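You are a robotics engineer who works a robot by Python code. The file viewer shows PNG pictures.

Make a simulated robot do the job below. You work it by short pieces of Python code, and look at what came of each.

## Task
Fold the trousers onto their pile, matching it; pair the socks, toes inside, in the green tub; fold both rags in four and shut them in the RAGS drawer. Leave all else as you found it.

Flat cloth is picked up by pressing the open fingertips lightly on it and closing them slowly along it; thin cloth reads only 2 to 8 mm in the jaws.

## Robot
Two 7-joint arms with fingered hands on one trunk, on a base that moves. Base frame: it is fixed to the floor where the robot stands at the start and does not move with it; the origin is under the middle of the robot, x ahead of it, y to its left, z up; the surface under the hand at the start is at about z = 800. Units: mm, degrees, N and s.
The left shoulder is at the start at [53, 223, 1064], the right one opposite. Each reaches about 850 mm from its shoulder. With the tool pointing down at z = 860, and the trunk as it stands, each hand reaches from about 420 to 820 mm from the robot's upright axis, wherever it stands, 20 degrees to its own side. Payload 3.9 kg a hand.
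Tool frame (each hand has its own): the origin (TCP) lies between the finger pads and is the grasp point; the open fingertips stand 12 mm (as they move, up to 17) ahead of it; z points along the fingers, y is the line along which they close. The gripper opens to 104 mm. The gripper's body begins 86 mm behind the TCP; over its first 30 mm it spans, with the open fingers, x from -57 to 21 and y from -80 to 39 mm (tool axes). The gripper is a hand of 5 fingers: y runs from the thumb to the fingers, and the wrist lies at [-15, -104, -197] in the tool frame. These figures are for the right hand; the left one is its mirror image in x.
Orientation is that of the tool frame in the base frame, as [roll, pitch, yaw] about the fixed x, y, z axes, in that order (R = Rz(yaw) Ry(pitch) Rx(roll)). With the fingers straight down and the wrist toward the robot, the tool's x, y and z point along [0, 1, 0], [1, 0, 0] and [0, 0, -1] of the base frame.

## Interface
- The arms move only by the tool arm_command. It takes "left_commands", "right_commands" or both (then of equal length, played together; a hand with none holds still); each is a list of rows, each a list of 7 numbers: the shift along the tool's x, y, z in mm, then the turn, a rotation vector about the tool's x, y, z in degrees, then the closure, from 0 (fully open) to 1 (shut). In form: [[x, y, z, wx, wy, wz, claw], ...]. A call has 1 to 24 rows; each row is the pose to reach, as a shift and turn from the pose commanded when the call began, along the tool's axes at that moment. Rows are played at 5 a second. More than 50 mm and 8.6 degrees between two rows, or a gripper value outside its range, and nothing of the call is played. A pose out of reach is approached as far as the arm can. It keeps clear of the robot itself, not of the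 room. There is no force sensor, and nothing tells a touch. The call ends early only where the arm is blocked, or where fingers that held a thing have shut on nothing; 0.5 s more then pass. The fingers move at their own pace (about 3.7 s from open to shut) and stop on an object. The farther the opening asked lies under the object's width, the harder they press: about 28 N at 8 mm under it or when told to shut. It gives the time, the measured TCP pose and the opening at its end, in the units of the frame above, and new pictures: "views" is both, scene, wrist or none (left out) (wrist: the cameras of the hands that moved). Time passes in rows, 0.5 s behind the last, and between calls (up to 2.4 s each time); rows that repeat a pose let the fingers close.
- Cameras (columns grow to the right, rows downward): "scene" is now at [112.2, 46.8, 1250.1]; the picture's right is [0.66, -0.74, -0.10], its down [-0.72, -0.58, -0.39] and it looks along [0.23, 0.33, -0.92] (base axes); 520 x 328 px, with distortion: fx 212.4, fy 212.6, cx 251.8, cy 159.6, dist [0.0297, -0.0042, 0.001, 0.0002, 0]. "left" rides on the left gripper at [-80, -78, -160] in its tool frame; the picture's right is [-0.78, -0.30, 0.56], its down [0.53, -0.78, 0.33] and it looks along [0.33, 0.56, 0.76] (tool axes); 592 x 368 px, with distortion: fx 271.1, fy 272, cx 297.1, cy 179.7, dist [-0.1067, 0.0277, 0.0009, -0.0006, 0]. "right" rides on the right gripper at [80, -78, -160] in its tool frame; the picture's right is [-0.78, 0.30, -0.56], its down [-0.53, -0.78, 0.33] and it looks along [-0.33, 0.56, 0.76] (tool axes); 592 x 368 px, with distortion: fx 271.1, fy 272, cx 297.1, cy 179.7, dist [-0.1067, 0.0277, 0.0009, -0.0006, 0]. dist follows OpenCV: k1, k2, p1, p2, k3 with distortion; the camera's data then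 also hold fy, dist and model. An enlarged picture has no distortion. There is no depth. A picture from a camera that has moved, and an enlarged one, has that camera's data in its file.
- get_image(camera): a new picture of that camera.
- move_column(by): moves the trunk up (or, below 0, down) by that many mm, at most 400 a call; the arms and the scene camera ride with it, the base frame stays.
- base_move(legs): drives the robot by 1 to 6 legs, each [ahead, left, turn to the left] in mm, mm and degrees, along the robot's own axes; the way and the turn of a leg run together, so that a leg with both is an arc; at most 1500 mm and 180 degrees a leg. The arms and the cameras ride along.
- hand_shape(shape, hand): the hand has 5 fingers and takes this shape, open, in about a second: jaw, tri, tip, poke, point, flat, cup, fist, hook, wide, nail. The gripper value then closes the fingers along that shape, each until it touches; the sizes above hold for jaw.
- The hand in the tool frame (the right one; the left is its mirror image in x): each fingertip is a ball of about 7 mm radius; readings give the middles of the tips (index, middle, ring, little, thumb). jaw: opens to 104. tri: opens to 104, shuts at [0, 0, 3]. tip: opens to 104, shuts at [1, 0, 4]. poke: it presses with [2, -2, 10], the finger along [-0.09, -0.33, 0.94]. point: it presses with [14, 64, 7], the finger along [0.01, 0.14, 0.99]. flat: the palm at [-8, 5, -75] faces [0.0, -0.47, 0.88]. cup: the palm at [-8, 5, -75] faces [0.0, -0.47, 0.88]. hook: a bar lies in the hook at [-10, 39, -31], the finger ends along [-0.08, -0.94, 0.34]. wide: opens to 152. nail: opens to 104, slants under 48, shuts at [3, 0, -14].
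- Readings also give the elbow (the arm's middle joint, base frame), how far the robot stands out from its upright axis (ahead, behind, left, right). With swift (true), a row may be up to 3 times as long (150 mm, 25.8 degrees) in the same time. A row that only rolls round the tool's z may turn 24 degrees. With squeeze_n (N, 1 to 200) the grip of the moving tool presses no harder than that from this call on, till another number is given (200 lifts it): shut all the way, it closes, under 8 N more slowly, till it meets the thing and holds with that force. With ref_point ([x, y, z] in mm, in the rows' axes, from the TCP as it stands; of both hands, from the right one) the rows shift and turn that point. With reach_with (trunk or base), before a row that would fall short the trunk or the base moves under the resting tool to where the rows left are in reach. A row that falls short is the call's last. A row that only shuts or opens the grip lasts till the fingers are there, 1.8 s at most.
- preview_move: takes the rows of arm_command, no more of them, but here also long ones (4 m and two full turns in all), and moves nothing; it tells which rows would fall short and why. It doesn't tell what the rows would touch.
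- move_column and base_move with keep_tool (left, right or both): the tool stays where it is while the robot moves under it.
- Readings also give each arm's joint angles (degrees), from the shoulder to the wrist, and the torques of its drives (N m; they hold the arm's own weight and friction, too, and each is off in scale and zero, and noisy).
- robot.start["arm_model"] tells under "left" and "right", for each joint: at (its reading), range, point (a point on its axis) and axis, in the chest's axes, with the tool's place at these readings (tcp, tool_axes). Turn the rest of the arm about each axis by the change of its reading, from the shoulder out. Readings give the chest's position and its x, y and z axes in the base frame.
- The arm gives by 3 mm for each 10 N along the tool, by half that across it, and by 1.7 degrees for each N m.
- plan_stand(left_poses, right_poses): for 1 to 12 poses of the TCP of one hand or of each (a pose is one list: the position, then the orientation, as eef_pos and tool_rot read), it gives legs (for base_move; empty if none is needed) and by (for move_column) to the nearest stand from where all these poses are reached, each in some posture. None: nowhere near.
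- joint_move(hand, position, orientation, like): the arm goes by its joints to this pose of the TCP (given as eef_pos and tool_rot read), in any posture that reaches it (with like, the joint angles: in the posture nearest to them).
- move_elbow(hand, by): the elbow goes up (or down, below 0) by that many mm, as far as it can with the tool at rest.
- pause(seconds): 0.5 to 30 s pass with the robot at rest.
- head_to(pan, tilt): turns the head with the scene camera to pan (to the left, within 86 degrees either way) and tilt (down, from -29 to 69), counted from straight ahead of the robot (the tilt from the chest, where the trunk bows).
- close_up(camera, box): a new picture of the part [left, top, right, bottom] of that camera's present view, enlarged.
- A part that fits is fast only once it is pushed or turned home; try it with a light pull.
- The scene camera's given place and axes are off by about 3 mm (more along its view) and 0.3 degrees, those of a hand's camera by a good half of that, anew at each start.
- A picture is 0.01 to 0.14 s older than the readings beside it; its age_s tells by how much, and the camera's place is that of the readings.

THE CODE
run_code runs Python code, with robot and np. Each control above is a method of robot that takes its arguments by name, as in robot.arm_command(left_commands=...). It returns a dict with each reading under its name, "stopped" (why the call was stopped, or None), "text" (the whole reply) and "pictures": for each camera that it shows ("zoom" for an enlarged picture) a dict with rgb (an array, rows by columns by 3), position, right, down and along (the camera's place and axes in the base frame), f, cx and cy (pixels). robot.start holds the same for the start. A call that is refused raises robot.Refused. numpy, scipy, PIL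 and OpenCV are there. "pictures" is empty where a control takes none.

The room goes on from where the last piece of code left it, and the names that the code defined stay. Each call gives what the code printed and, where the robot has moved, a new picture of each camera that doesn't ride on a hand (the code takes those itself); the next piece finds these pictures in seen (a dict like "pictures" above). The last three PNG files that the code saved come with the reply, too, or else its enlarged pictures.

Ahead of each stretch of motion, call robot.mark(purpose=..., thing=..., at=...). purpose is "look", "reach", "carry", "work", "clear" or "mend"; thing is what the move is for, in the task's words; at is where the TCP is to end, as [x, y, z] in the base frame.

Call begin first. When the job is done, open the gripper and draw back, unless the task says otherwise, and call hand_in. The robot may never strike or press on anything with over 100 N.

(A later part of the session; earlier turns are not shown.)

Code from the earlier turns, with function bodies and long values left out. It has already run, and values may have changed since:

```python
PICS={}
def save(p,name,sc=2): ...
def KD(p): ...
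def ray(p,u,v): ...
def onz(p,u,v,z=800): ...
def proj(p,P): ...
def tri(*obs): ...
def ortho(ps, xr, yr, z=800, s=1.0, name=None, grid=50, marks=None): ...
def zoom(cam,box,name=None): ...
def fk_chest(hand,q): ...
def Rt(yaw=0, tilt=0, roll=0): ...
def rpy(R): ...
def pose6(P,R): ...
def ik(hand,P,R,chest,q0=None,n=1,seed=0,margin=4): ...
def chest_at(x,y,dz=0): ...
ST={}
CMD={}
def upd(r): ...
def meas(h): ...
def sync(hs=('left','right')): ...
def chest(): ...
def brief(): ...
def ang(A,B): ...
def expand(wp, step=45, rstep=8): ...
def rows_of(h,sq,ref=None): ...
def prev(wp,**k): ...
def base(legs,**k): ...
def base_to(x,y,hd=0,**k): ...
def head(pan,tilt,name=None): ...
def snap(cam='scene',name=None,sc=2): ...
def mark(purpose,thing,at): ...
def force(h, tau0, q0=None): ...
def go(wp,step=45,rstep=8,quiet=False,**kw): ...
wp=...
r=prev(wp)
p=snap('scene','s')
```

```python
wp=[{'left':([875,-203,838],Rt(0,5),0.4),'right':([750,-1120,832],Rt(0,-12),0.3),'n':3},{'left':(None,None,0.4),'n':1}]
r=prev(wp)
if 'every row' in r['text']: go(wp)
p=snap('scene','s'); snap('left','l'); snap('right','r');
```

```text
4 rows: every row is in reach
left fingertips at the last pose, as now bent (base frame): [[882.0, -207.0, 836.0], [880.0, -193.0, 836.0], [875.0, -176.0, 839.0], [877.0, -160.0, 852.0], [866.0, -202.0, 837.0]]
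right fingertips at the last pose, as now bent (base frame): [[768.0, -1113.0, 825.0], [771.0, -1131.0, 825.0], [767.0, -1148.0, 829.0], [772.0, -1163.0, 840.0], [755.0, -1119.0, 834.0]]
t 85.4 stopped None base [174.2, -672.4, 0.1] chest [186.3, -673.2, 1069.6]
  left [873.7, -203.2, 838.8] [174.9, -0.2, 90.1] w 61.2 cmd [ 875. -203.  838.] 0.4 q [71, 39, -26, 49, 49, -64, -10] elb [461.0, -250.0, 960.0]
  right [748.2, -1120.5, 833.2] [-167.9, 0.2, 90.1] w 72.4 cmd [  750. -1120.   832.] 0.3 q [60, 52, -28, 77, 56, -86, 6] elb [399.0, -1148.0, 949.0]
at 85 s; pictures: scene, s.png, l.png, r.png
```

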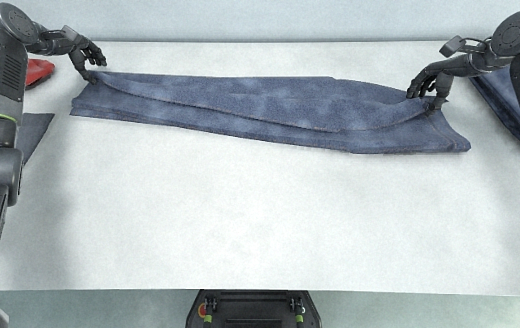

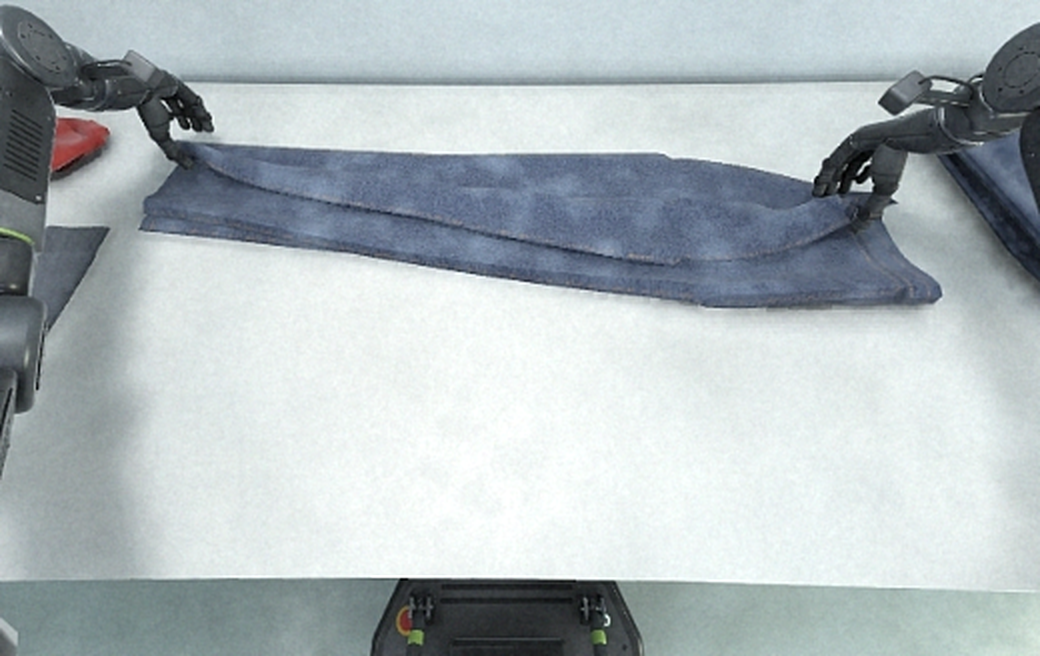

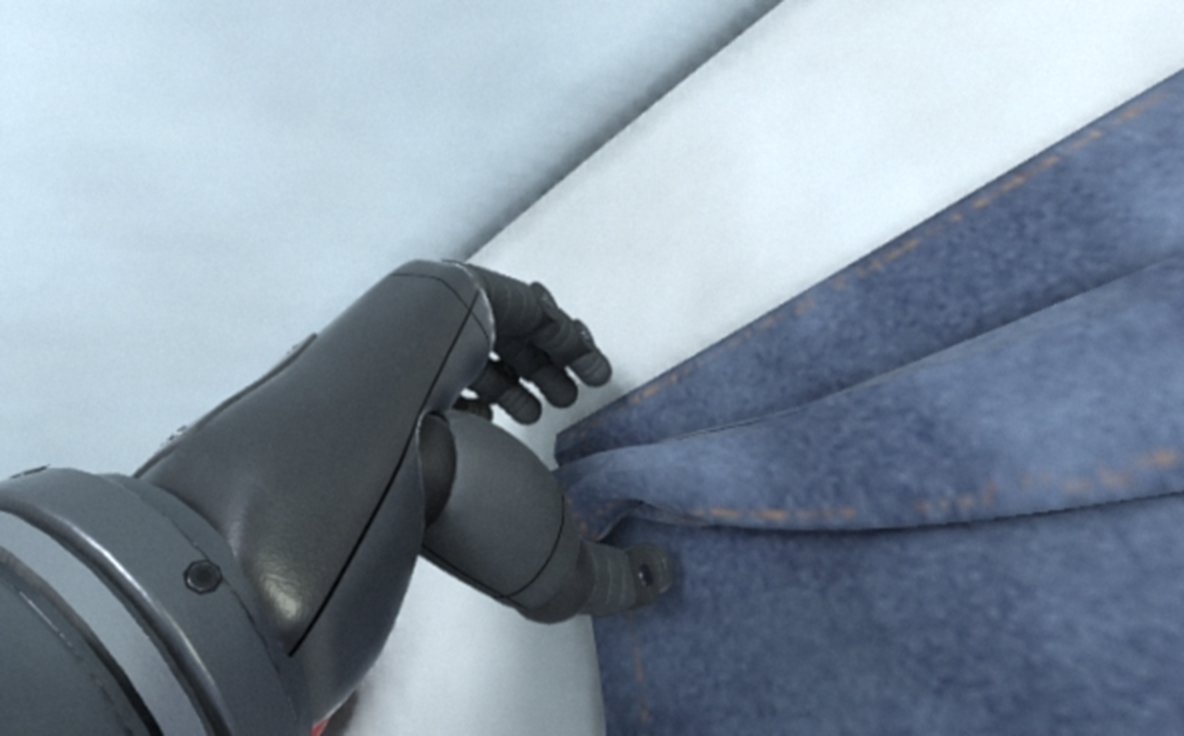

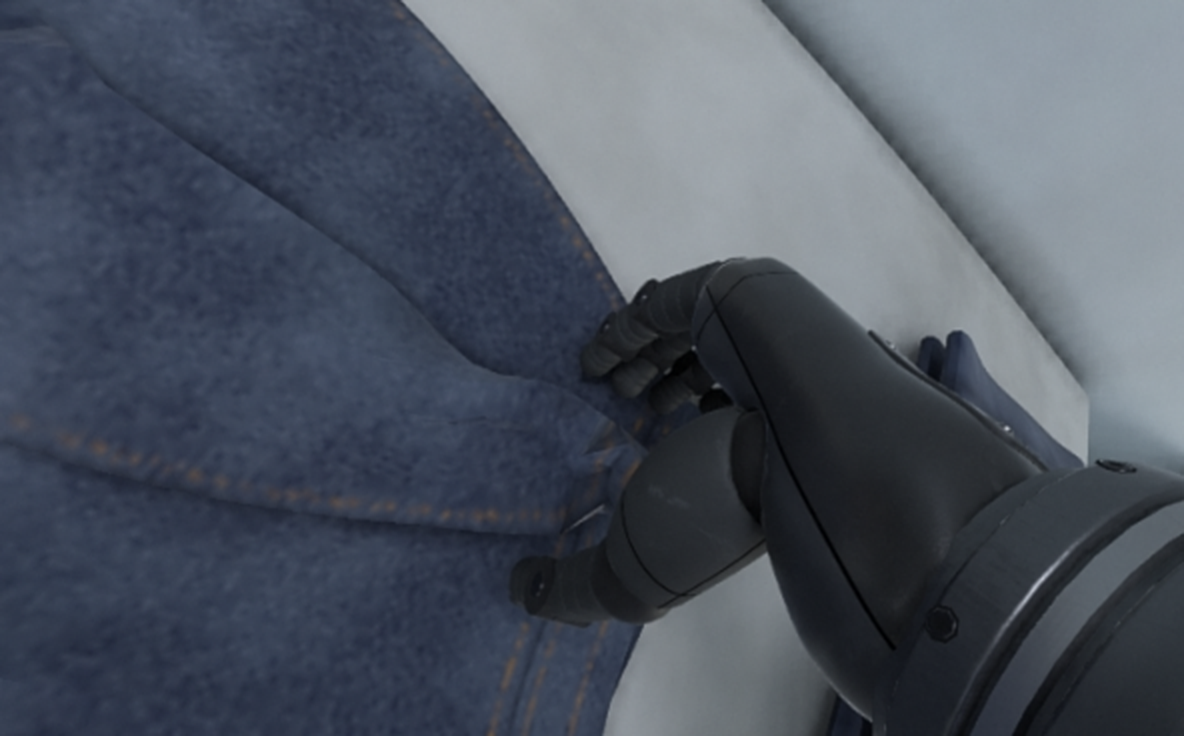

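```python
ortho(PICS['s'],(500,1050),(-1300,-100),z=815,s=1.2,name='o',grid=50)
za=zoom('scene',[60,45,170,125],'za'); zb=zoom('scene',[330,70,480,165],'zb')
```

```text
at 85 s; pictures: o.png, za.png, zb.png
```

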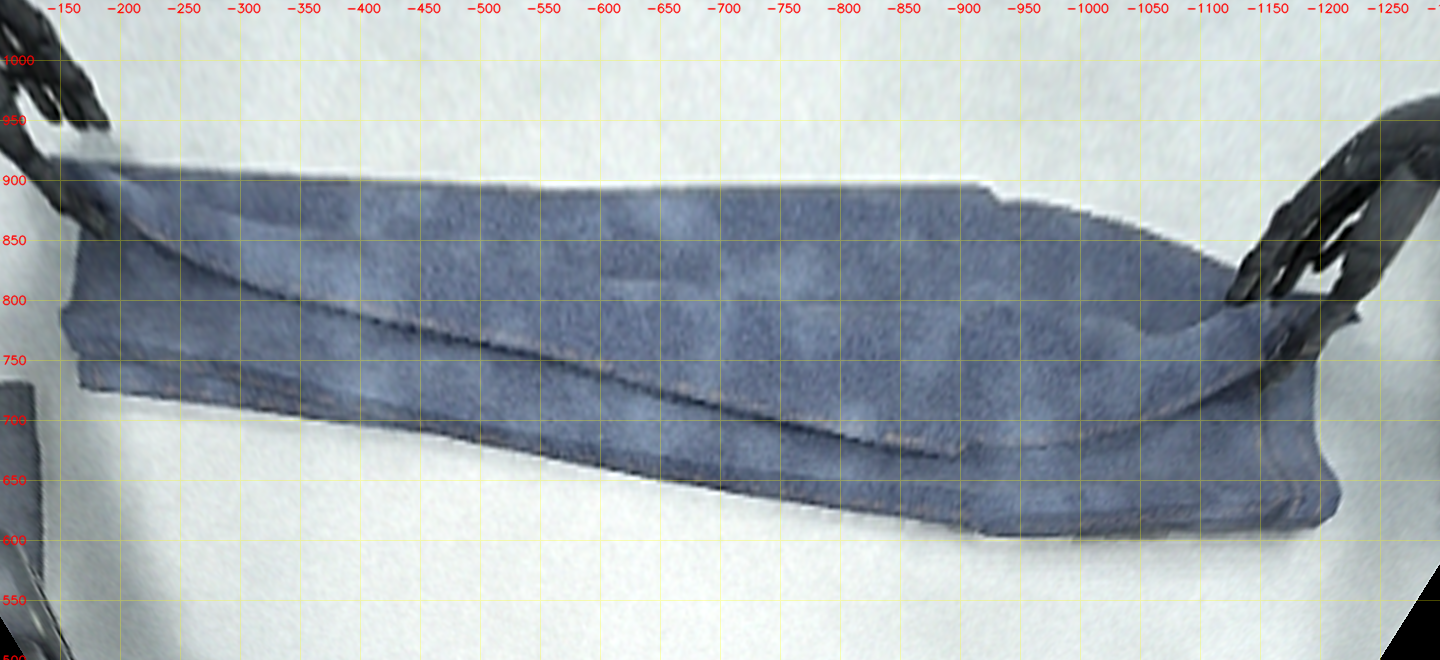

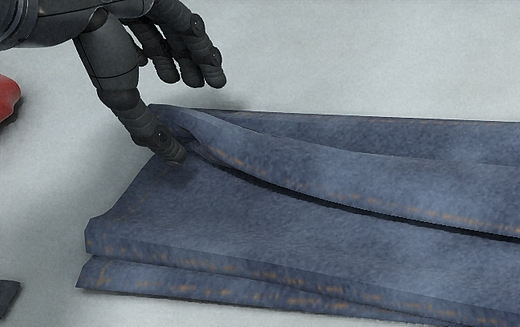

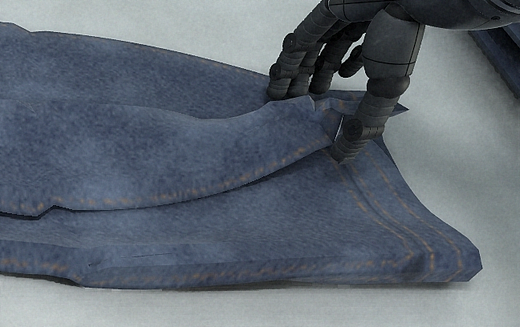

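```python
def curve_tri(pa,A,pb,B,zs=np.arange(795,900,0.5)):
    # for each point of A (picture pa) find z where it projects on polyline B of picture pb
    B=np.array(B,float); Bd=np.vstack([np.linspace(B[i],B[i+1],60) for i in range(len(B)-1)])
    out=[]
    for u,v in A:
        P=np.array([onz(pa,u,v,z) for z in zs]); uv=proj(pb,P)
        d=np.linalg.norm(uv[:,None]-Bd[None],axis=2).min(1); i=d.argmin(); out.append(np.r_[P[i],d[i]].round(1))
    return np.array(out)
L=PICS['l'];Rr=PICS['r']
print(curve_tri(L,[(330,260),(350,263),(400,266),(450,265),(500,260),(550,253),(588,247)],za,[(190,143),(205,155),(230,168),(260,181),(300,193),(350,206),(400,217),(450,226),(519,236)]))
print(curve_tri(Rr,[(5,219),(50,234),(100,249),(150,259),(200,264),(250,267),(280,267)],zb,[(55,207),(100,210),(150,206),(200,197),(240,186),(280,169),(310,154),(332,144)]))
# how well do the hand cameras see the rest
zl=zoom('left',[300,180,592,368],'zl'); zr=zoom('right',[0,120,330,330],'zr')
```

```text
[[ 8.456e+02 -2.145e+02  8.360e+02  0.000e+00]
 [ 8.403e+02 -2.241e+02  8.295e+02  0.000e+00]
 [ 8.256e+02 -2.515e+02  8.275e+02  1.000e-01]
 [ 8.146e+02 -2.759e+02  8.265e+02  1.000e-01]
 [ 8.065e+02 -2.981e+02  8.260e+02  2.000e-01]
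 [ 8.000e+02 -3.180e+02  8.260e+02  4.000e-01]
 [ 7.963e+02 -3.320e+02  8.245e+02  3.000e-01]]
[[ 6.7570e+02 -9.7580e+02  8.1600e+02  4.0000e-01]
 [ 6.7870e+02 -9.9760e+02  8.1700e+02  3.0000e-01]
 [ 6.8340e+02 -1.0236e+03  8.1850e+02  3.0000e-01]
 [ 6.9080e+02 -1.0503e+03  8.2050e+02  2.0000e-01]
 [ 7.0130e+02 -1.0778e+03  8.2350e+02  3.0000e-01]
 [ 7.1360e+02 -1.1070e+03  8.2850e+02  1.0000e-01]
 [ 7.2270e+02 -1.1261e+03  8.3050e+02  2.0000e-01]]
at 85 s; pictures: zl.png, zr.png
```

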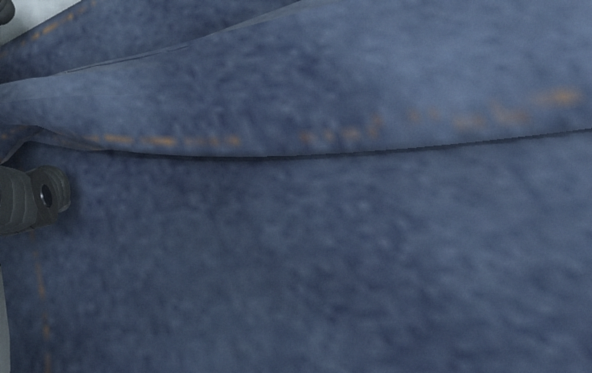

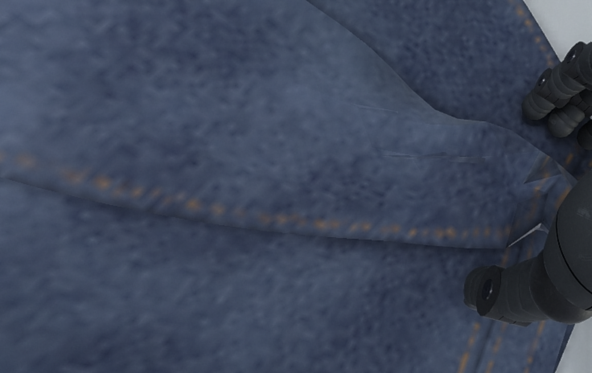

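```python
def thumb_y(c): return -(8+52*(1-c))
def tcp_for_thumb(T,R,c): return np.array(T,float)-R@np.array([0,thumb_y(c),3])
RL=Rt(-12,35); RR=Rt(12,35)
mark('mend','trousers, turned-back edge of the top leg',tcp_for_thumb([675,-1064,819],RR,.55))
wp=[{'left':([850,-215,870],Rt(-3,13),0.45),'right':([730,-1110,870],Rt(3,0),0.45),'n':2},
    {'left':(tcp_for_thumb([775,-310,845],RL,.55),RL,0.55),'right':(tcp_for_thumb([665,-1066,843],RR,.55),RR,0.55)},
    {'left':(tcp_for_thumb([783,-312,823],RL,.55),),'right':(tcp_for_thumb([675,-1064,819],RR,.55),),'n':2}]
r=prev(wp)
if 'every row' in r['text']: go(wp)
def tips(h):
    P,R=meas(h); return (P+np.array(ST[h+'_fingertips'])@R.T).round(1)
print(tips('left'),tips('right'))
za=zoom('scene',[90,60,190,125],'za'); zl=zoom('left',[220,150,440,330],'zl'); zr=zoom('right',[160,150,380,330],'zr')
```

```text
9 rows: every row is in reach
left fingertips at the last pose, as now bent (base frame): [[836.0, -330.0, 863.0], [839.0, -313.0, 863.0], [841.0, -296.0, 867.0], [839.0, -281.0, 878.0], [775.0, -311.0, 820.0]]
right fingertips at the last pose, as now bent (base frame): [[732.0, -1046.0, 862.0], [735.0, -1062.0, 862.0], [737.0, -1079.0, 866.0], [733.0, -1095.0, 878.0], [663.0, -1066.0, 813.0]]
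t 87.8 stopped None base [174.2, -672.4, 0.1] chest [184.3, -673.3, 1069.4]
  left [803.6, -317.2, 845.0] [145.0, -0.2, 77.9] w 46.5 cmd [ 806.5 -317.   843.5] 0.55 q [31, 48, -12, 97, 50, -36, 2] elb [325.0, -208.0, 867.0]
  right [696.1, -1059.0, 840.8] [144.9, 0.2, 102.3] w 46.5 cmd [  698.5 -1059.    839.5] 0.55 q [-4, 62, 10, 114, 53, -26, 11] elb [211.0, -1186.0, 912.0]
[[ 827.9 -328.9  859.3]
 [ 832.1 -312.1  858.7]
 [ 834.4 -296.2  862.7]
 [ 832.3 -279.8  874.1]
 [ 780.9 -311.7  824.6]] [[  721.6 -1047.5   854.5]
 [  725.7 -1063.7   854.5]
 [  726.9 -1081.1   858.3]
 [  724.9 -1096.3   869.6]
 [  672.7 -1064.2   819.9]]
at 88 s; pictures: scene, za.png, zl.png, zr.png
```

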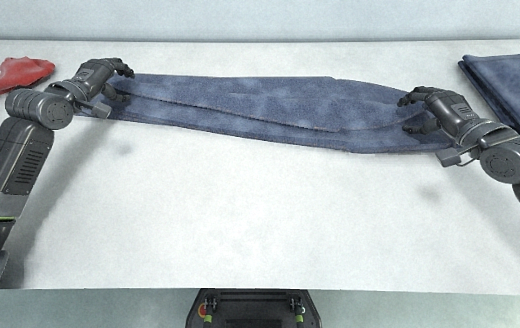

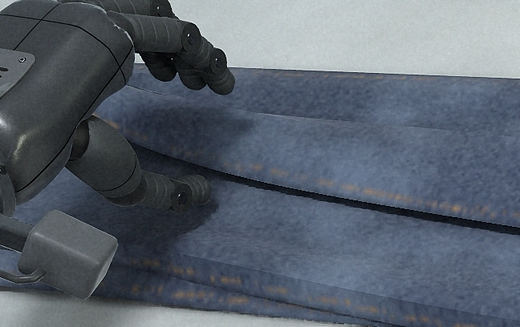

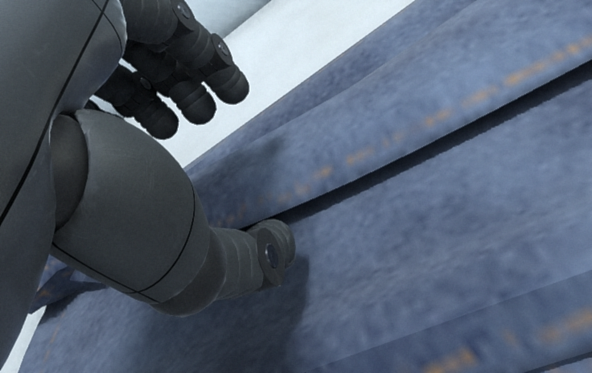

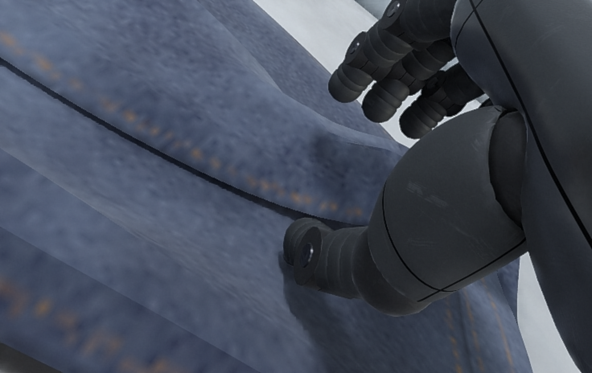

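```python
wp=[{'left':(tcp_for_thumb([792,-314,819],RL,.55),),'right':(tcp_for_thumb([684,-1062,815],RR,.55),),'n':1},
    {'left':(tcp_for_thumb([818,-320,819],RL,.55),),'right':(tcp_for_thumb([712,-1056,815],RR,.55),),'n':4}]
go(wp)
print(tips('left'),tips('right'))
za=zoom('scene',[90,60,190,125],'za'); zl=zoom('left',[220,150,440,330],'zl'); zr=zoom('right',[160,150,380,330],'zr')
```

```text
t 89.3 stopped None base [174.2, -672.4, 0.1] chest [184.2, -673.9, 1069.4]
  left [838.6, -325.7, 841.2] [145.1, -0.2, 77.9] w 46.5 cmd [ 841.5 -325.   839.5] 0.55 q [38, 44, -16, 89, 50, -36, -1] elb [357.0, -226.0, 866.0]
  right [732.5, -1051.7, 836.3] [145.0, 0.2, 102.2] w 46.9 cmd [  735.5 -1051.    835.5] 0.55 q [10, 60, -1, 109, 51, -28, 10] elb [249.0, -1178.0, 899.0]
[[ 862.9 -337.4  855.5]
 [ 867.1 -320.6  854.8]
 [ 869.5 -304.7  858.9]
 [ 867.4 -288.3  870.3]
 [ 815.9 -320.2  820.9]] [[  758.  -1040.2   850. ]
 [  762.1 -1056.4   849.9]
 [  763.3 -1073.8   853.7]
 [  761.3 -1089.1   865. ]
 [  709.1 -1056.8   815.5]]
at 89 s; pictures: scene, za.png, zl.png, zr.png
```

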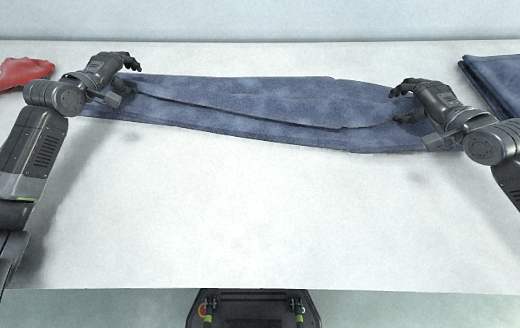

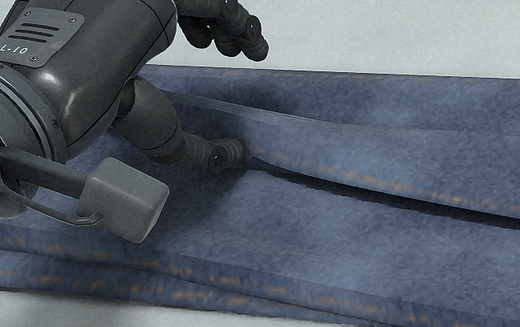

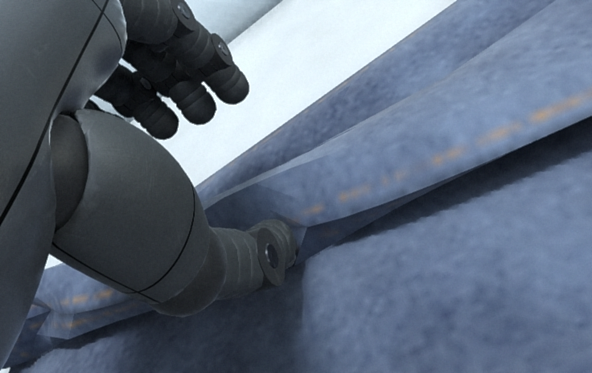

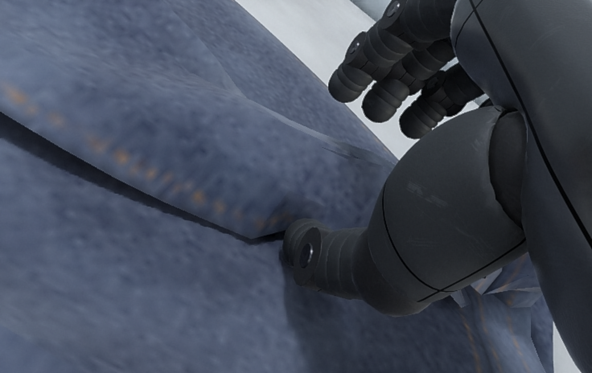

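```python
wp=[{'left':(tcp_for_thumb([838,-324,829],RL,1),None,1.0),'right':(tcp_for_thumb([732,-1052,826],RR,1),None,1.0),'n':4},{'left':(None,None,1.0),'n':2}]
go(wp)
print(tips('left'),tips('right'))
za=zoom('scene',[90,60,190,125],'za'); zl=zoom('left',[220,150,440,330],'zl'); zr=zoom('right',[160,150,380,330],'zr')
```

```text
t 92.8 stopped None base [174.2, -672.4, 0.1] chest [183.9, -673.4, 1069.5]
  left [840.2, -323.4, 839.2] [145.0, -0.4, 78.1] w 0.0 cmd [ 842.7 -325.   836. ] 1.0 q [39, 44, -17, 88, 50, -35, -2] elb [358.0, -226.0, 866.0]
  right [734.2, -1051.2, 834.0] [144.9, 0.2, 102.2] w 2.8 cmd [  736.7 -1051.    833. ] 1.0 q [10, 59, -2, 108, 51, -28, 10] elb [251.0, -1177.0, 897.0]
[[ 845.1 -332.   837.3]
 [ 845.8 -314.8  836.4]
 [ 845.9 -296.8  838.6]
 [ 843.2 -279.9  850.3]
 [ 841.3 -323.7  836.9]] [[  738.7 -1034.4   834.1]
 [  744.4 -1058.9   837. ]
 [  743.5 -1077.5   836.1]
 [  741.1 -1093.5   847.5]
 [  734.8 -1048.9   836.5]]
at 95 s; pictures: scene, za.png, zl.png, zr.png
```

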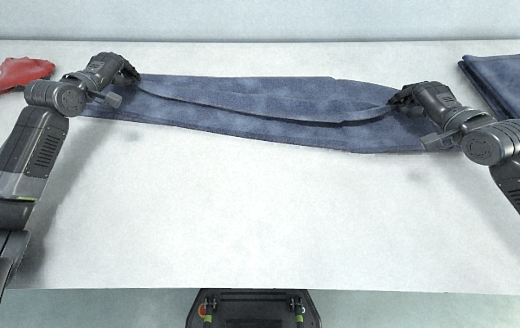

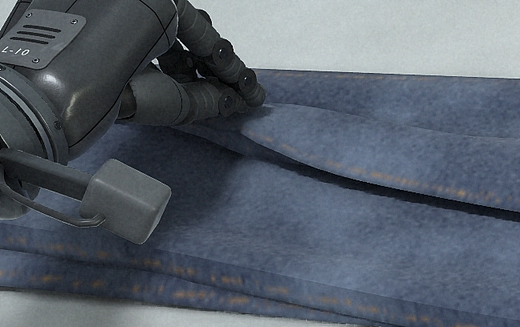

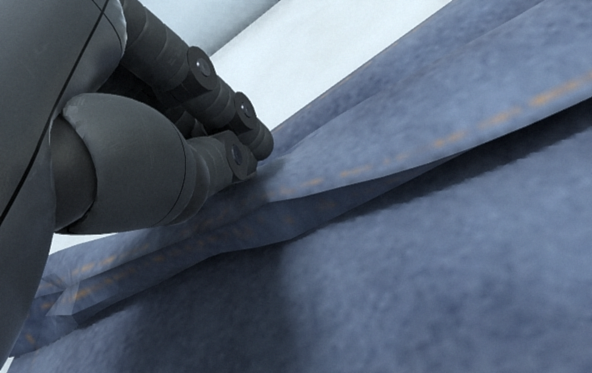

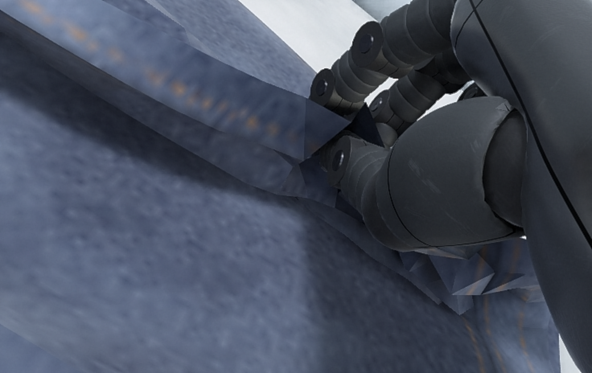

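```python
wp=[{'left':(tcp_for_thumb([800,-335,855],RL,.6),None,0.6),'right':([755,-1051,865],Rt(8,28)),'n':3},
    {'left':(tcp_for_thumb([765,-375,840],RL,.5),None,0.5),'right':([790,-1051,890],Rt(4,20)),'n':3}]
go(wp)
print(tips('left'),tips('right'))
snap('left','l'); snap('right','r'); za=zoom('scene',[90,40,290,160],'za')
```

```text
NOTE ['stopped in row 6 (left hand): the arm was blocked; the commanded pose is now the measured one']
!!! stopped; err 43.5 chunk 0 6
t 96.8 stopped stopped in row 6 (left hand): the arm was blocked; the commanded pose is now the measured one base [174.0, -672.6, 0.1] chest [183.9, -674.8, 1069.3]
  left [811.2, -347.0, 880.7] [144.7, -0.8, 78.2] w 40.9 cmd [ 790.6 -380.4  862. ] 0.5 q [36, 45, -13, 100, 43, -43, 8] elb [348.0, -221.0, 865.0]
  right [761.1, -1052.3, 874.4] [153.8, 0.0, 97.0] w 1.4 cmd [  790. -1051.   890.] 1.0 q [30, 58, -10, 106, 48, -50, 17] elb [310.0, -1171.0, 906.0]
[[ 835.1 -358.5  894.8]
 [ 837.8 -341.5  894.8]
 [ 840.1 -324.5  897.7]
 [ 838.7 -308.6  909. ]
 [ 789.9 -342.8  862.1]] [[  768.  -1039.1   874. ]
 [  772.  -1061.    874.6]
 [  767.1 -1080.2   875.6]
 [  766.  -1095.2   887.6]
 [  761.6 -1050.6   876.4]]
at 98 s; pictures: scene, l.png, r.png, za.png
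```

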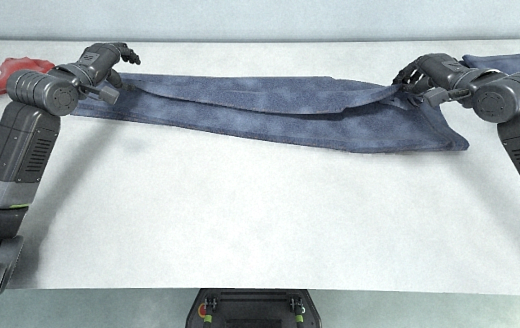

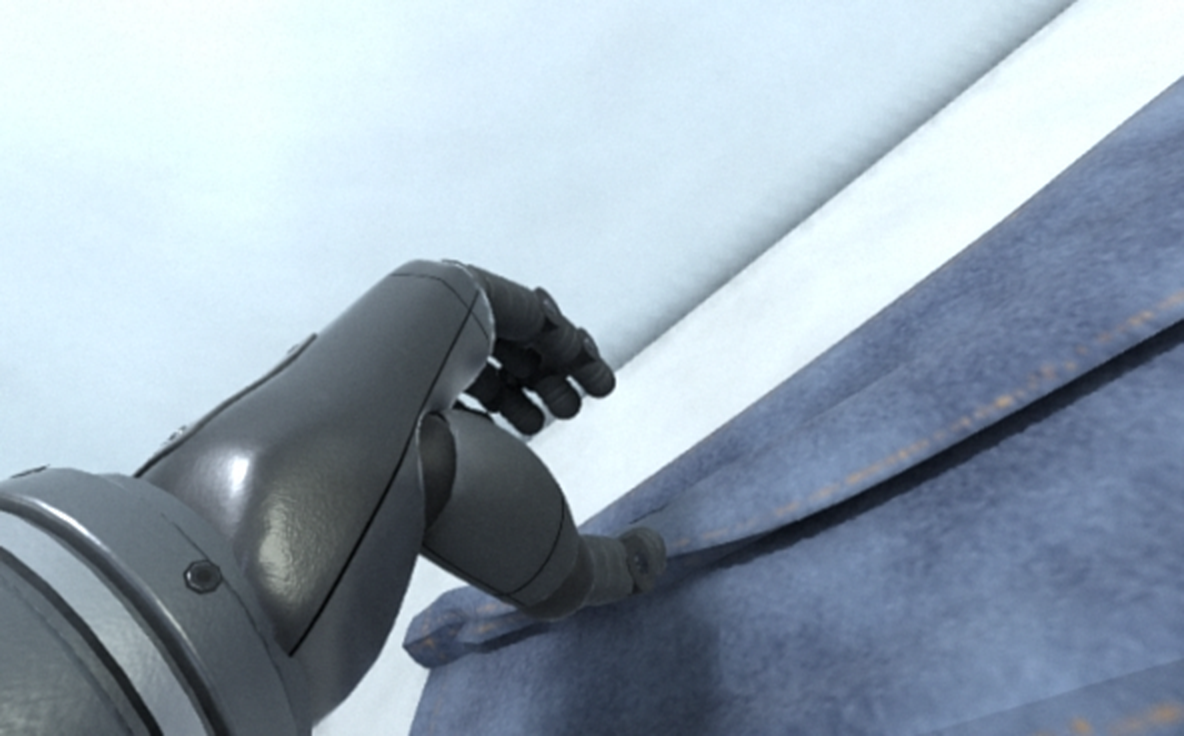

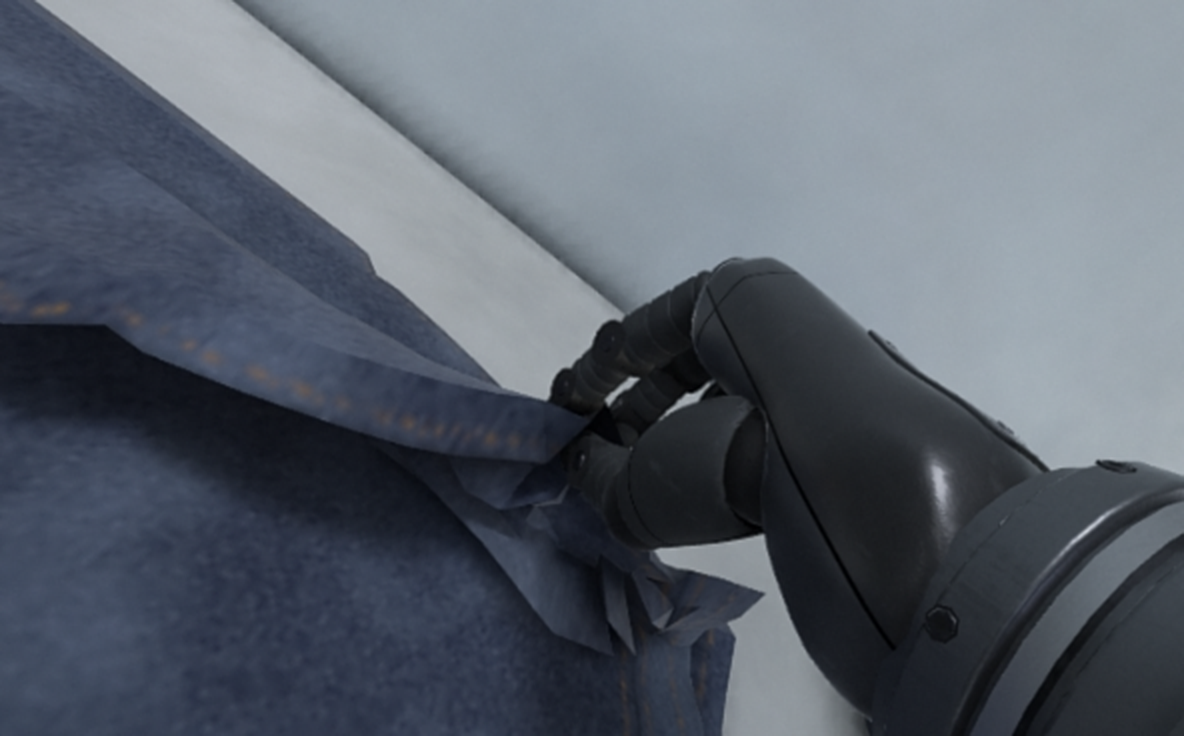

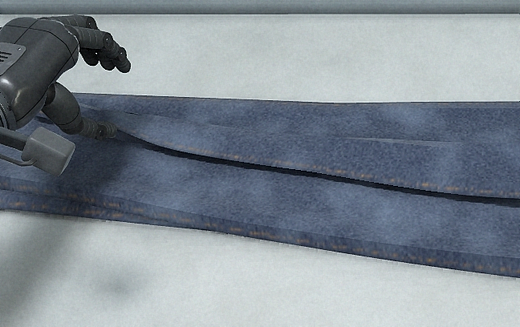

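```python
print(ST['left_joint torques'])
CMD['left'][2]=0.6
mark('mend','left elbow clear of the table',meas('left')[0])
r=upd(robot.move_column(by=100,keep_tool='both')); sync(); brief(); print(ST['left_joint torques'],ST['chest axes'],ST['trunk travel left (down, up)'])
```

```text
[14.77, 3.91, 5.39, 4.09, 0.03, 1.0, 0.17]
t 99.8 stopped None base [174.2, -672.4, 0.1] chest [153.7, -673.3, 1170.9]
  left [811.9, -346.9, 877.8] [144.8, -0.7, 78.2] w 51.4 cmd [ 811.9 -346.9  877.8] 0.6 q [29, 40, -20, 84, 44, -26, -1] elb [321.0, -246.0, 948.0]
  right [762.0, -1050.9, 872.7] [154.0, 0.0, 97.1] w 0.7 cmd [  762.  -1050.9   872.7] 1.0 q [22, 49, -16, 92, 43, -36, 10] elb [287.0, -1140.0, 971.0]
[17.72, 5.19, 5.68, 5.52, 0.14, 0.97, 0.11] [[0.9991, 0.005, -0.0428], [-0.005, 1.0, 0.0001], [0.0428, 0.0001, 0.9991]] [-288.0, 104.0]
at 100 s; pictures: scene
```

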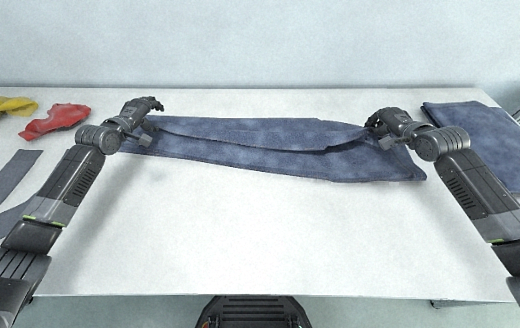

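```python
mark('mend','trousers, unroll the turned-back edge',[885,-1051,835])
go([{'right':([795,-1051,888],Rt(2,15)),'step':20},{'right':([835,-1051,880],Rt(-4,5)),'step':20}])
snap('right','r'); za=zoom('scene',[130,80,450,200],'za'); snap('left','l');
```

```text
t 102.1 stopped None base [174.2, -672.4, 0.1] chest [154.5, -673.0, 1171.0]
  left [812.2, -346.4, 878.2] [144.8, -0.7, 78.2] w 51.4 cmd [ 811.9 -346.9  877.8] 0.6 q [29, 40, -20, 85, 44, -27, -1] elb [321.0, -245.0, 948.0]
  right [834.7, -1052.1, 881.1] [175.0, -0.1, 86.0] w 0.3 cmd [  835. -1051.   880.] 1.0 q [52, 35, -27, 66, 37, -63, 11] elb [415.0, -1077.0, 1008.0]
at 102 s; pictures: scene, r.png, za.png, l.png
```

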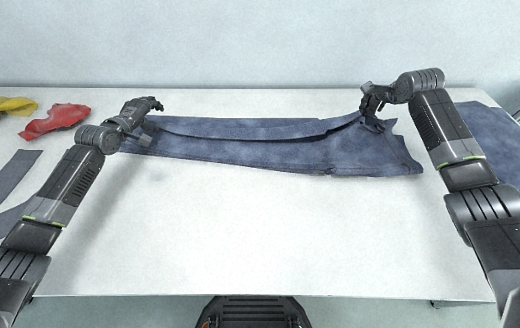

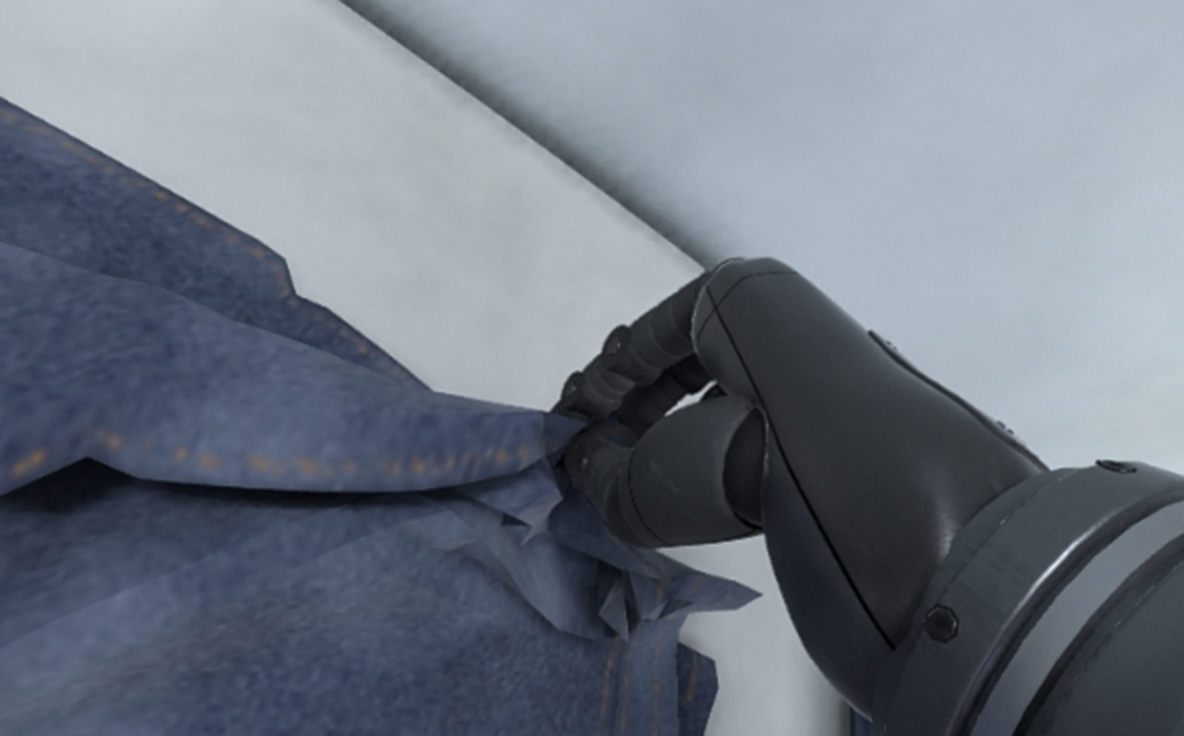

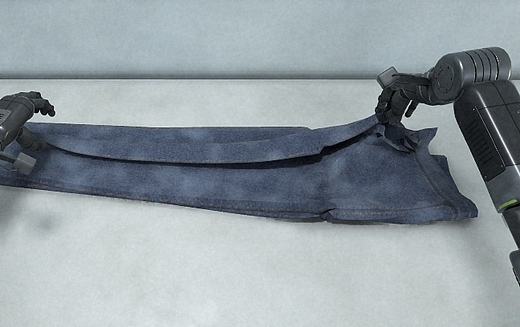

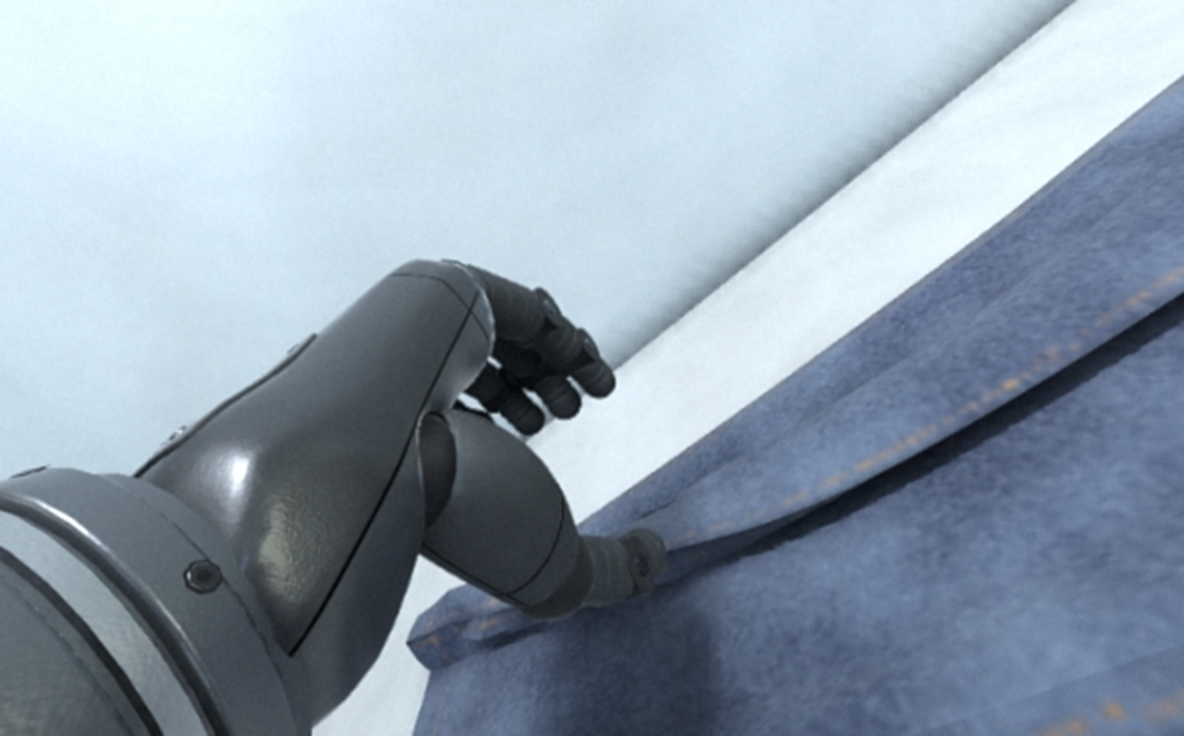

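```python
S=snap('scene'); zb=zoom('scene',[150,100,350,170],'zb')
ortho(S,(500,1050),(-1300,-100),z=815,s=1.2,name='o',grid=50)
L=PICS['l'];Rr=PICS['r']
E=[(48,140),(65,149),(90,155),(130,160),(170,163),(220,163),(265,161),(300,156),(322,153),(324,147),(345,137),(365,122)]
print(curve_tri(L,[(350,273),(400,259),(450,232),(500,205),(550,172),(588,148)],za,E))
print(curve_tri(Rr,[(2,246),(43,228),(70,240),(120,244),(180,246),(230,240)],za,E))
```

```text
[[ 846.7 -340.3  795.     1.3]
 [ 824.  -385.7  795.     2.3]
 [ 815.3 -430.3  795.     1.1]
 [ 806.6 -470.7  795.     1.9]
 [ 802.  -512.3  795.5    1. ]
 [ 798.6 -541.3  795.5    1.2]]
[[ 7.6590e+02 -9.1910e+02  8.7350e+02  0.0000e+00]
 [ 7.8500e+02 -9.1830e+02  8.3800e+02  1.0000e-01]
 [ 7.7720e+02 -9.4050e+02  8.7900e+02  1.0000e-01]
 [ 7.8200e+02 -9.6070e+02  8.8900e+02  1.0000e-01]
 [ 7.8930e+02 -9.8480e+02  8.9950e+02  2.6000e+00]
 [ 8.0250e+02 -1.0071e+03  8.9950e+02  4.6000e+00]]
at 102 s; pictures: zb.png, o.png
```

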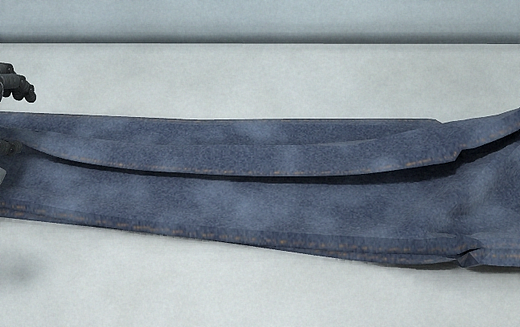

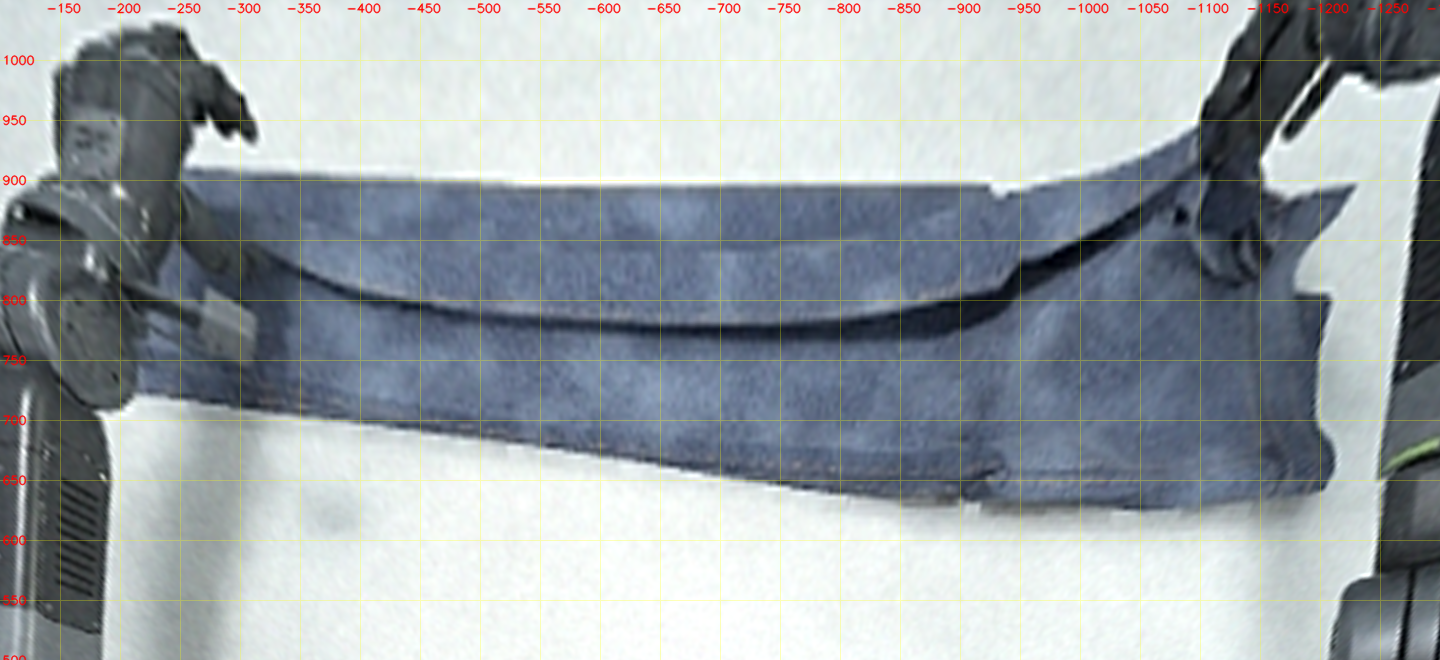

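```python
def elbow_ok():
    for h in('left','right'):
        if ST[h+'_elbow'][2]<905: print('LOW ELBOW',h,ST[h+'_elbow'])
RL=Rt(-12,35)
mark('mend','trousers, turned-back edge of the top leg',tcp_for_thumb([800,-835,825],RL,.5))
wp=[{'left':(tcp_for_thumb([750,-560,862],RL,.5),RL,0.5)},{'left':(tcp_for_thumb([735,-800,845],RL,.5),)},{'left':(tcp_for_thumb([748,-830,825],RL,.5),),'n':2}]
r=prev(wp)
if 'every row' in r['text']: go(wp)
elbow_ok(); print(tips('left'))
zb=zoom('scene',[250,90,400,185],'zb'); snap('left','l');snap('right','r');
```

```text
13 rows: every row is in reach
left fingertips at the last pose, as now bent (base frame): [[801.0, -847.0, 864.0], [805.0, -830.0, 864.0], [807.0, -814.0, 868.0], [804.0, -798.0, 878.0], [748.0, -830.0, 826.0]]
t 105.7 stopped None base [174.2, -672.4, 0.1] chest [154.4, -675.4, 1172.4]
  left [774.0, -835.5, 848.6] [144.7, -0.2, 78.1] w 51.4 cmd [ 773.6 -835.4  847. ] 0.5 q [47, -9, -65, 64, -29, -53, 72] elb [423.0, -519.0, 950.0]
  right [834.8, -1053.0, 881.0] [175.0, -0.1, 86.0] w 0.3 cmd [  835. -1051.   880.] 1.0 q [52, 35, -27, 66, 37, -63, 11] elb [414.0, -1077.0, 1009.0]
[[ 802.  -847.7  864.7]
 [ 805.1 -830.1  864.1]
 [ 806.3 -814.3  867.1]
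 [ 804.9 -798.5  879.2]
 [ 749.  -830.6  826.8]]
at 106 s; pictures: scene, zb.png, l.png, r.png
```

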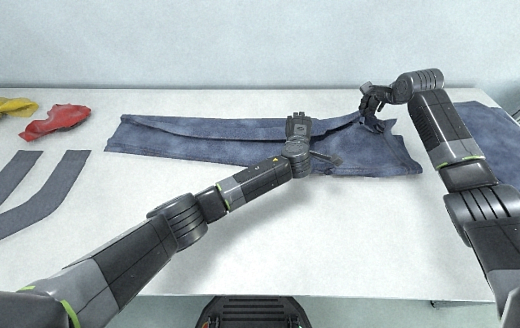

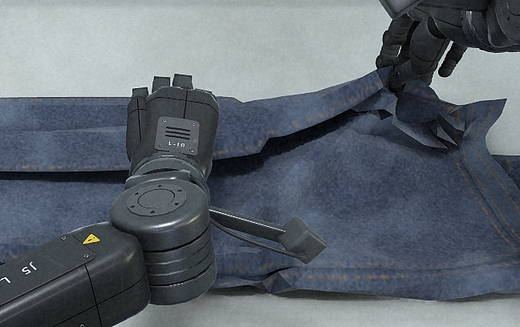

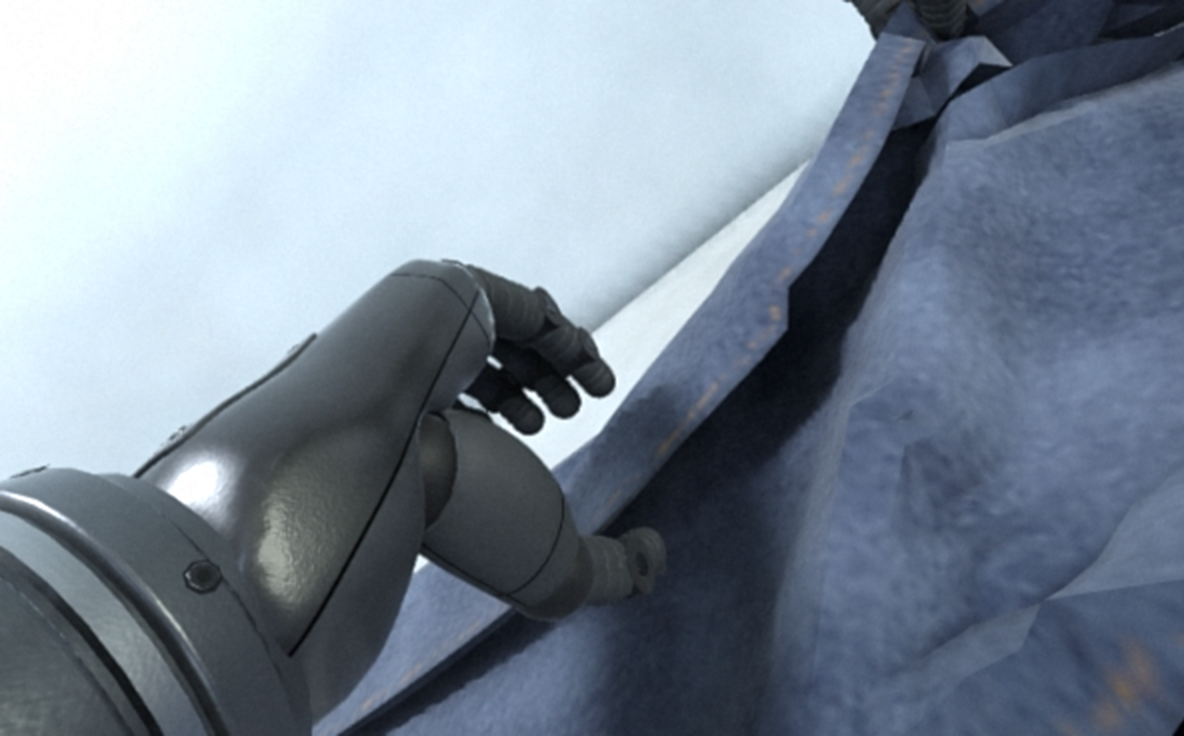

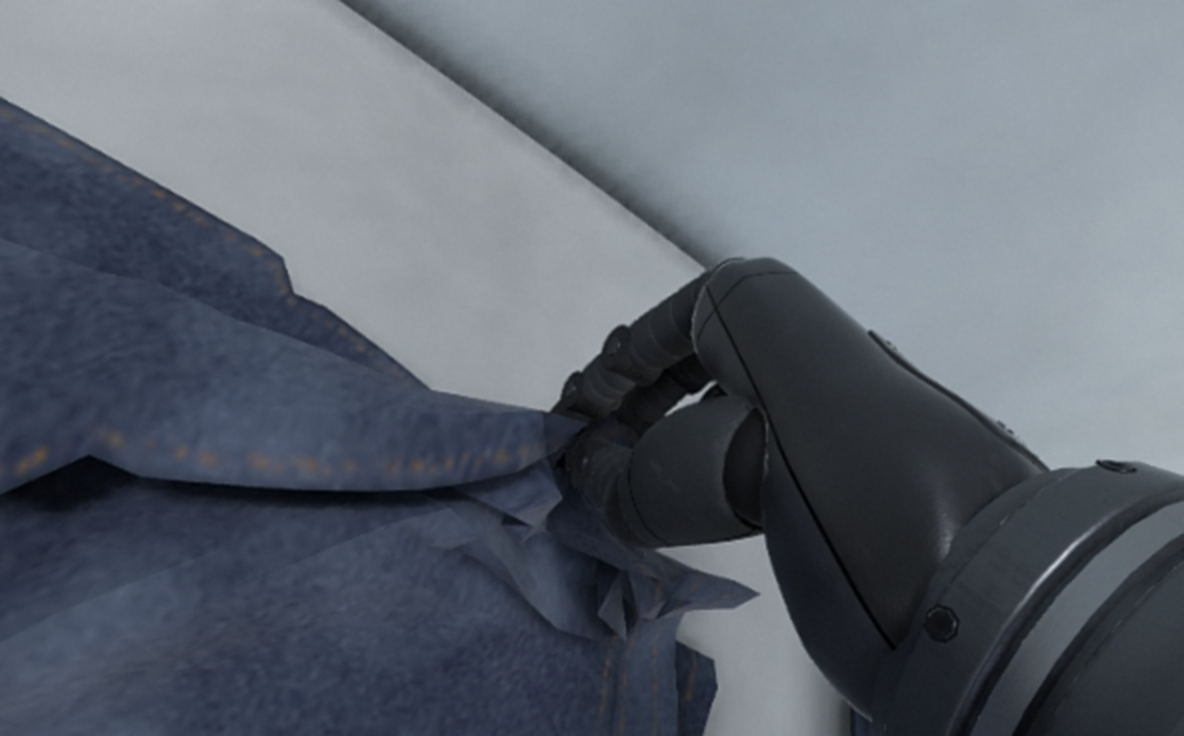

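```python
wp=[{'left':(tcp_for_thumb([765,-834,823],RL,.5),),'n':1},{'left':(tcp_for_thumb([805,-840,824],RL,.5),),'n':3},{'left':(tcp_for_thumb([828,-832,836],RL,.5),),'n':2}]
go(wp)
elbow_ok(); print(tips('left'))
zb=zoom('scene',[200,90,400,185],'zb'); snap('left','l');snap('right','r');
```

```text
t 108.3 stopped None base [174.2, -672.4, 0.1] chest [154.8, -675.7, 1172.8]
  left [853.6, -838.3, 859.5] [144.7, -0.2, 78.0] w 51.4 cmd [ 853.6 -837.4  858. ] 0.5 q [65, -16, -82, 37, -15, -40, 87] elb [469.0, -556.0, 1032.0]
  right [835.0, -1053.2, 880.7] [175.0, -0.2, 86.0] w 0.3 cmd [  835. -1051.   880.] 1.0 q [52, 35, -27, 66, 37, -63, 11] elb [414.0, -1077.0, 1010.0]
[[ 881.5 -850.5  875.6]
 [ 884.7 -832.9  875. ]
 [ 886.  -817.1  878. ]
 [ 884.5 -801.3  890.1]
 [ 828.6 -833.3  837.7]]
at 108 s; pictures: scene, zb.png, l.png, r.png
```

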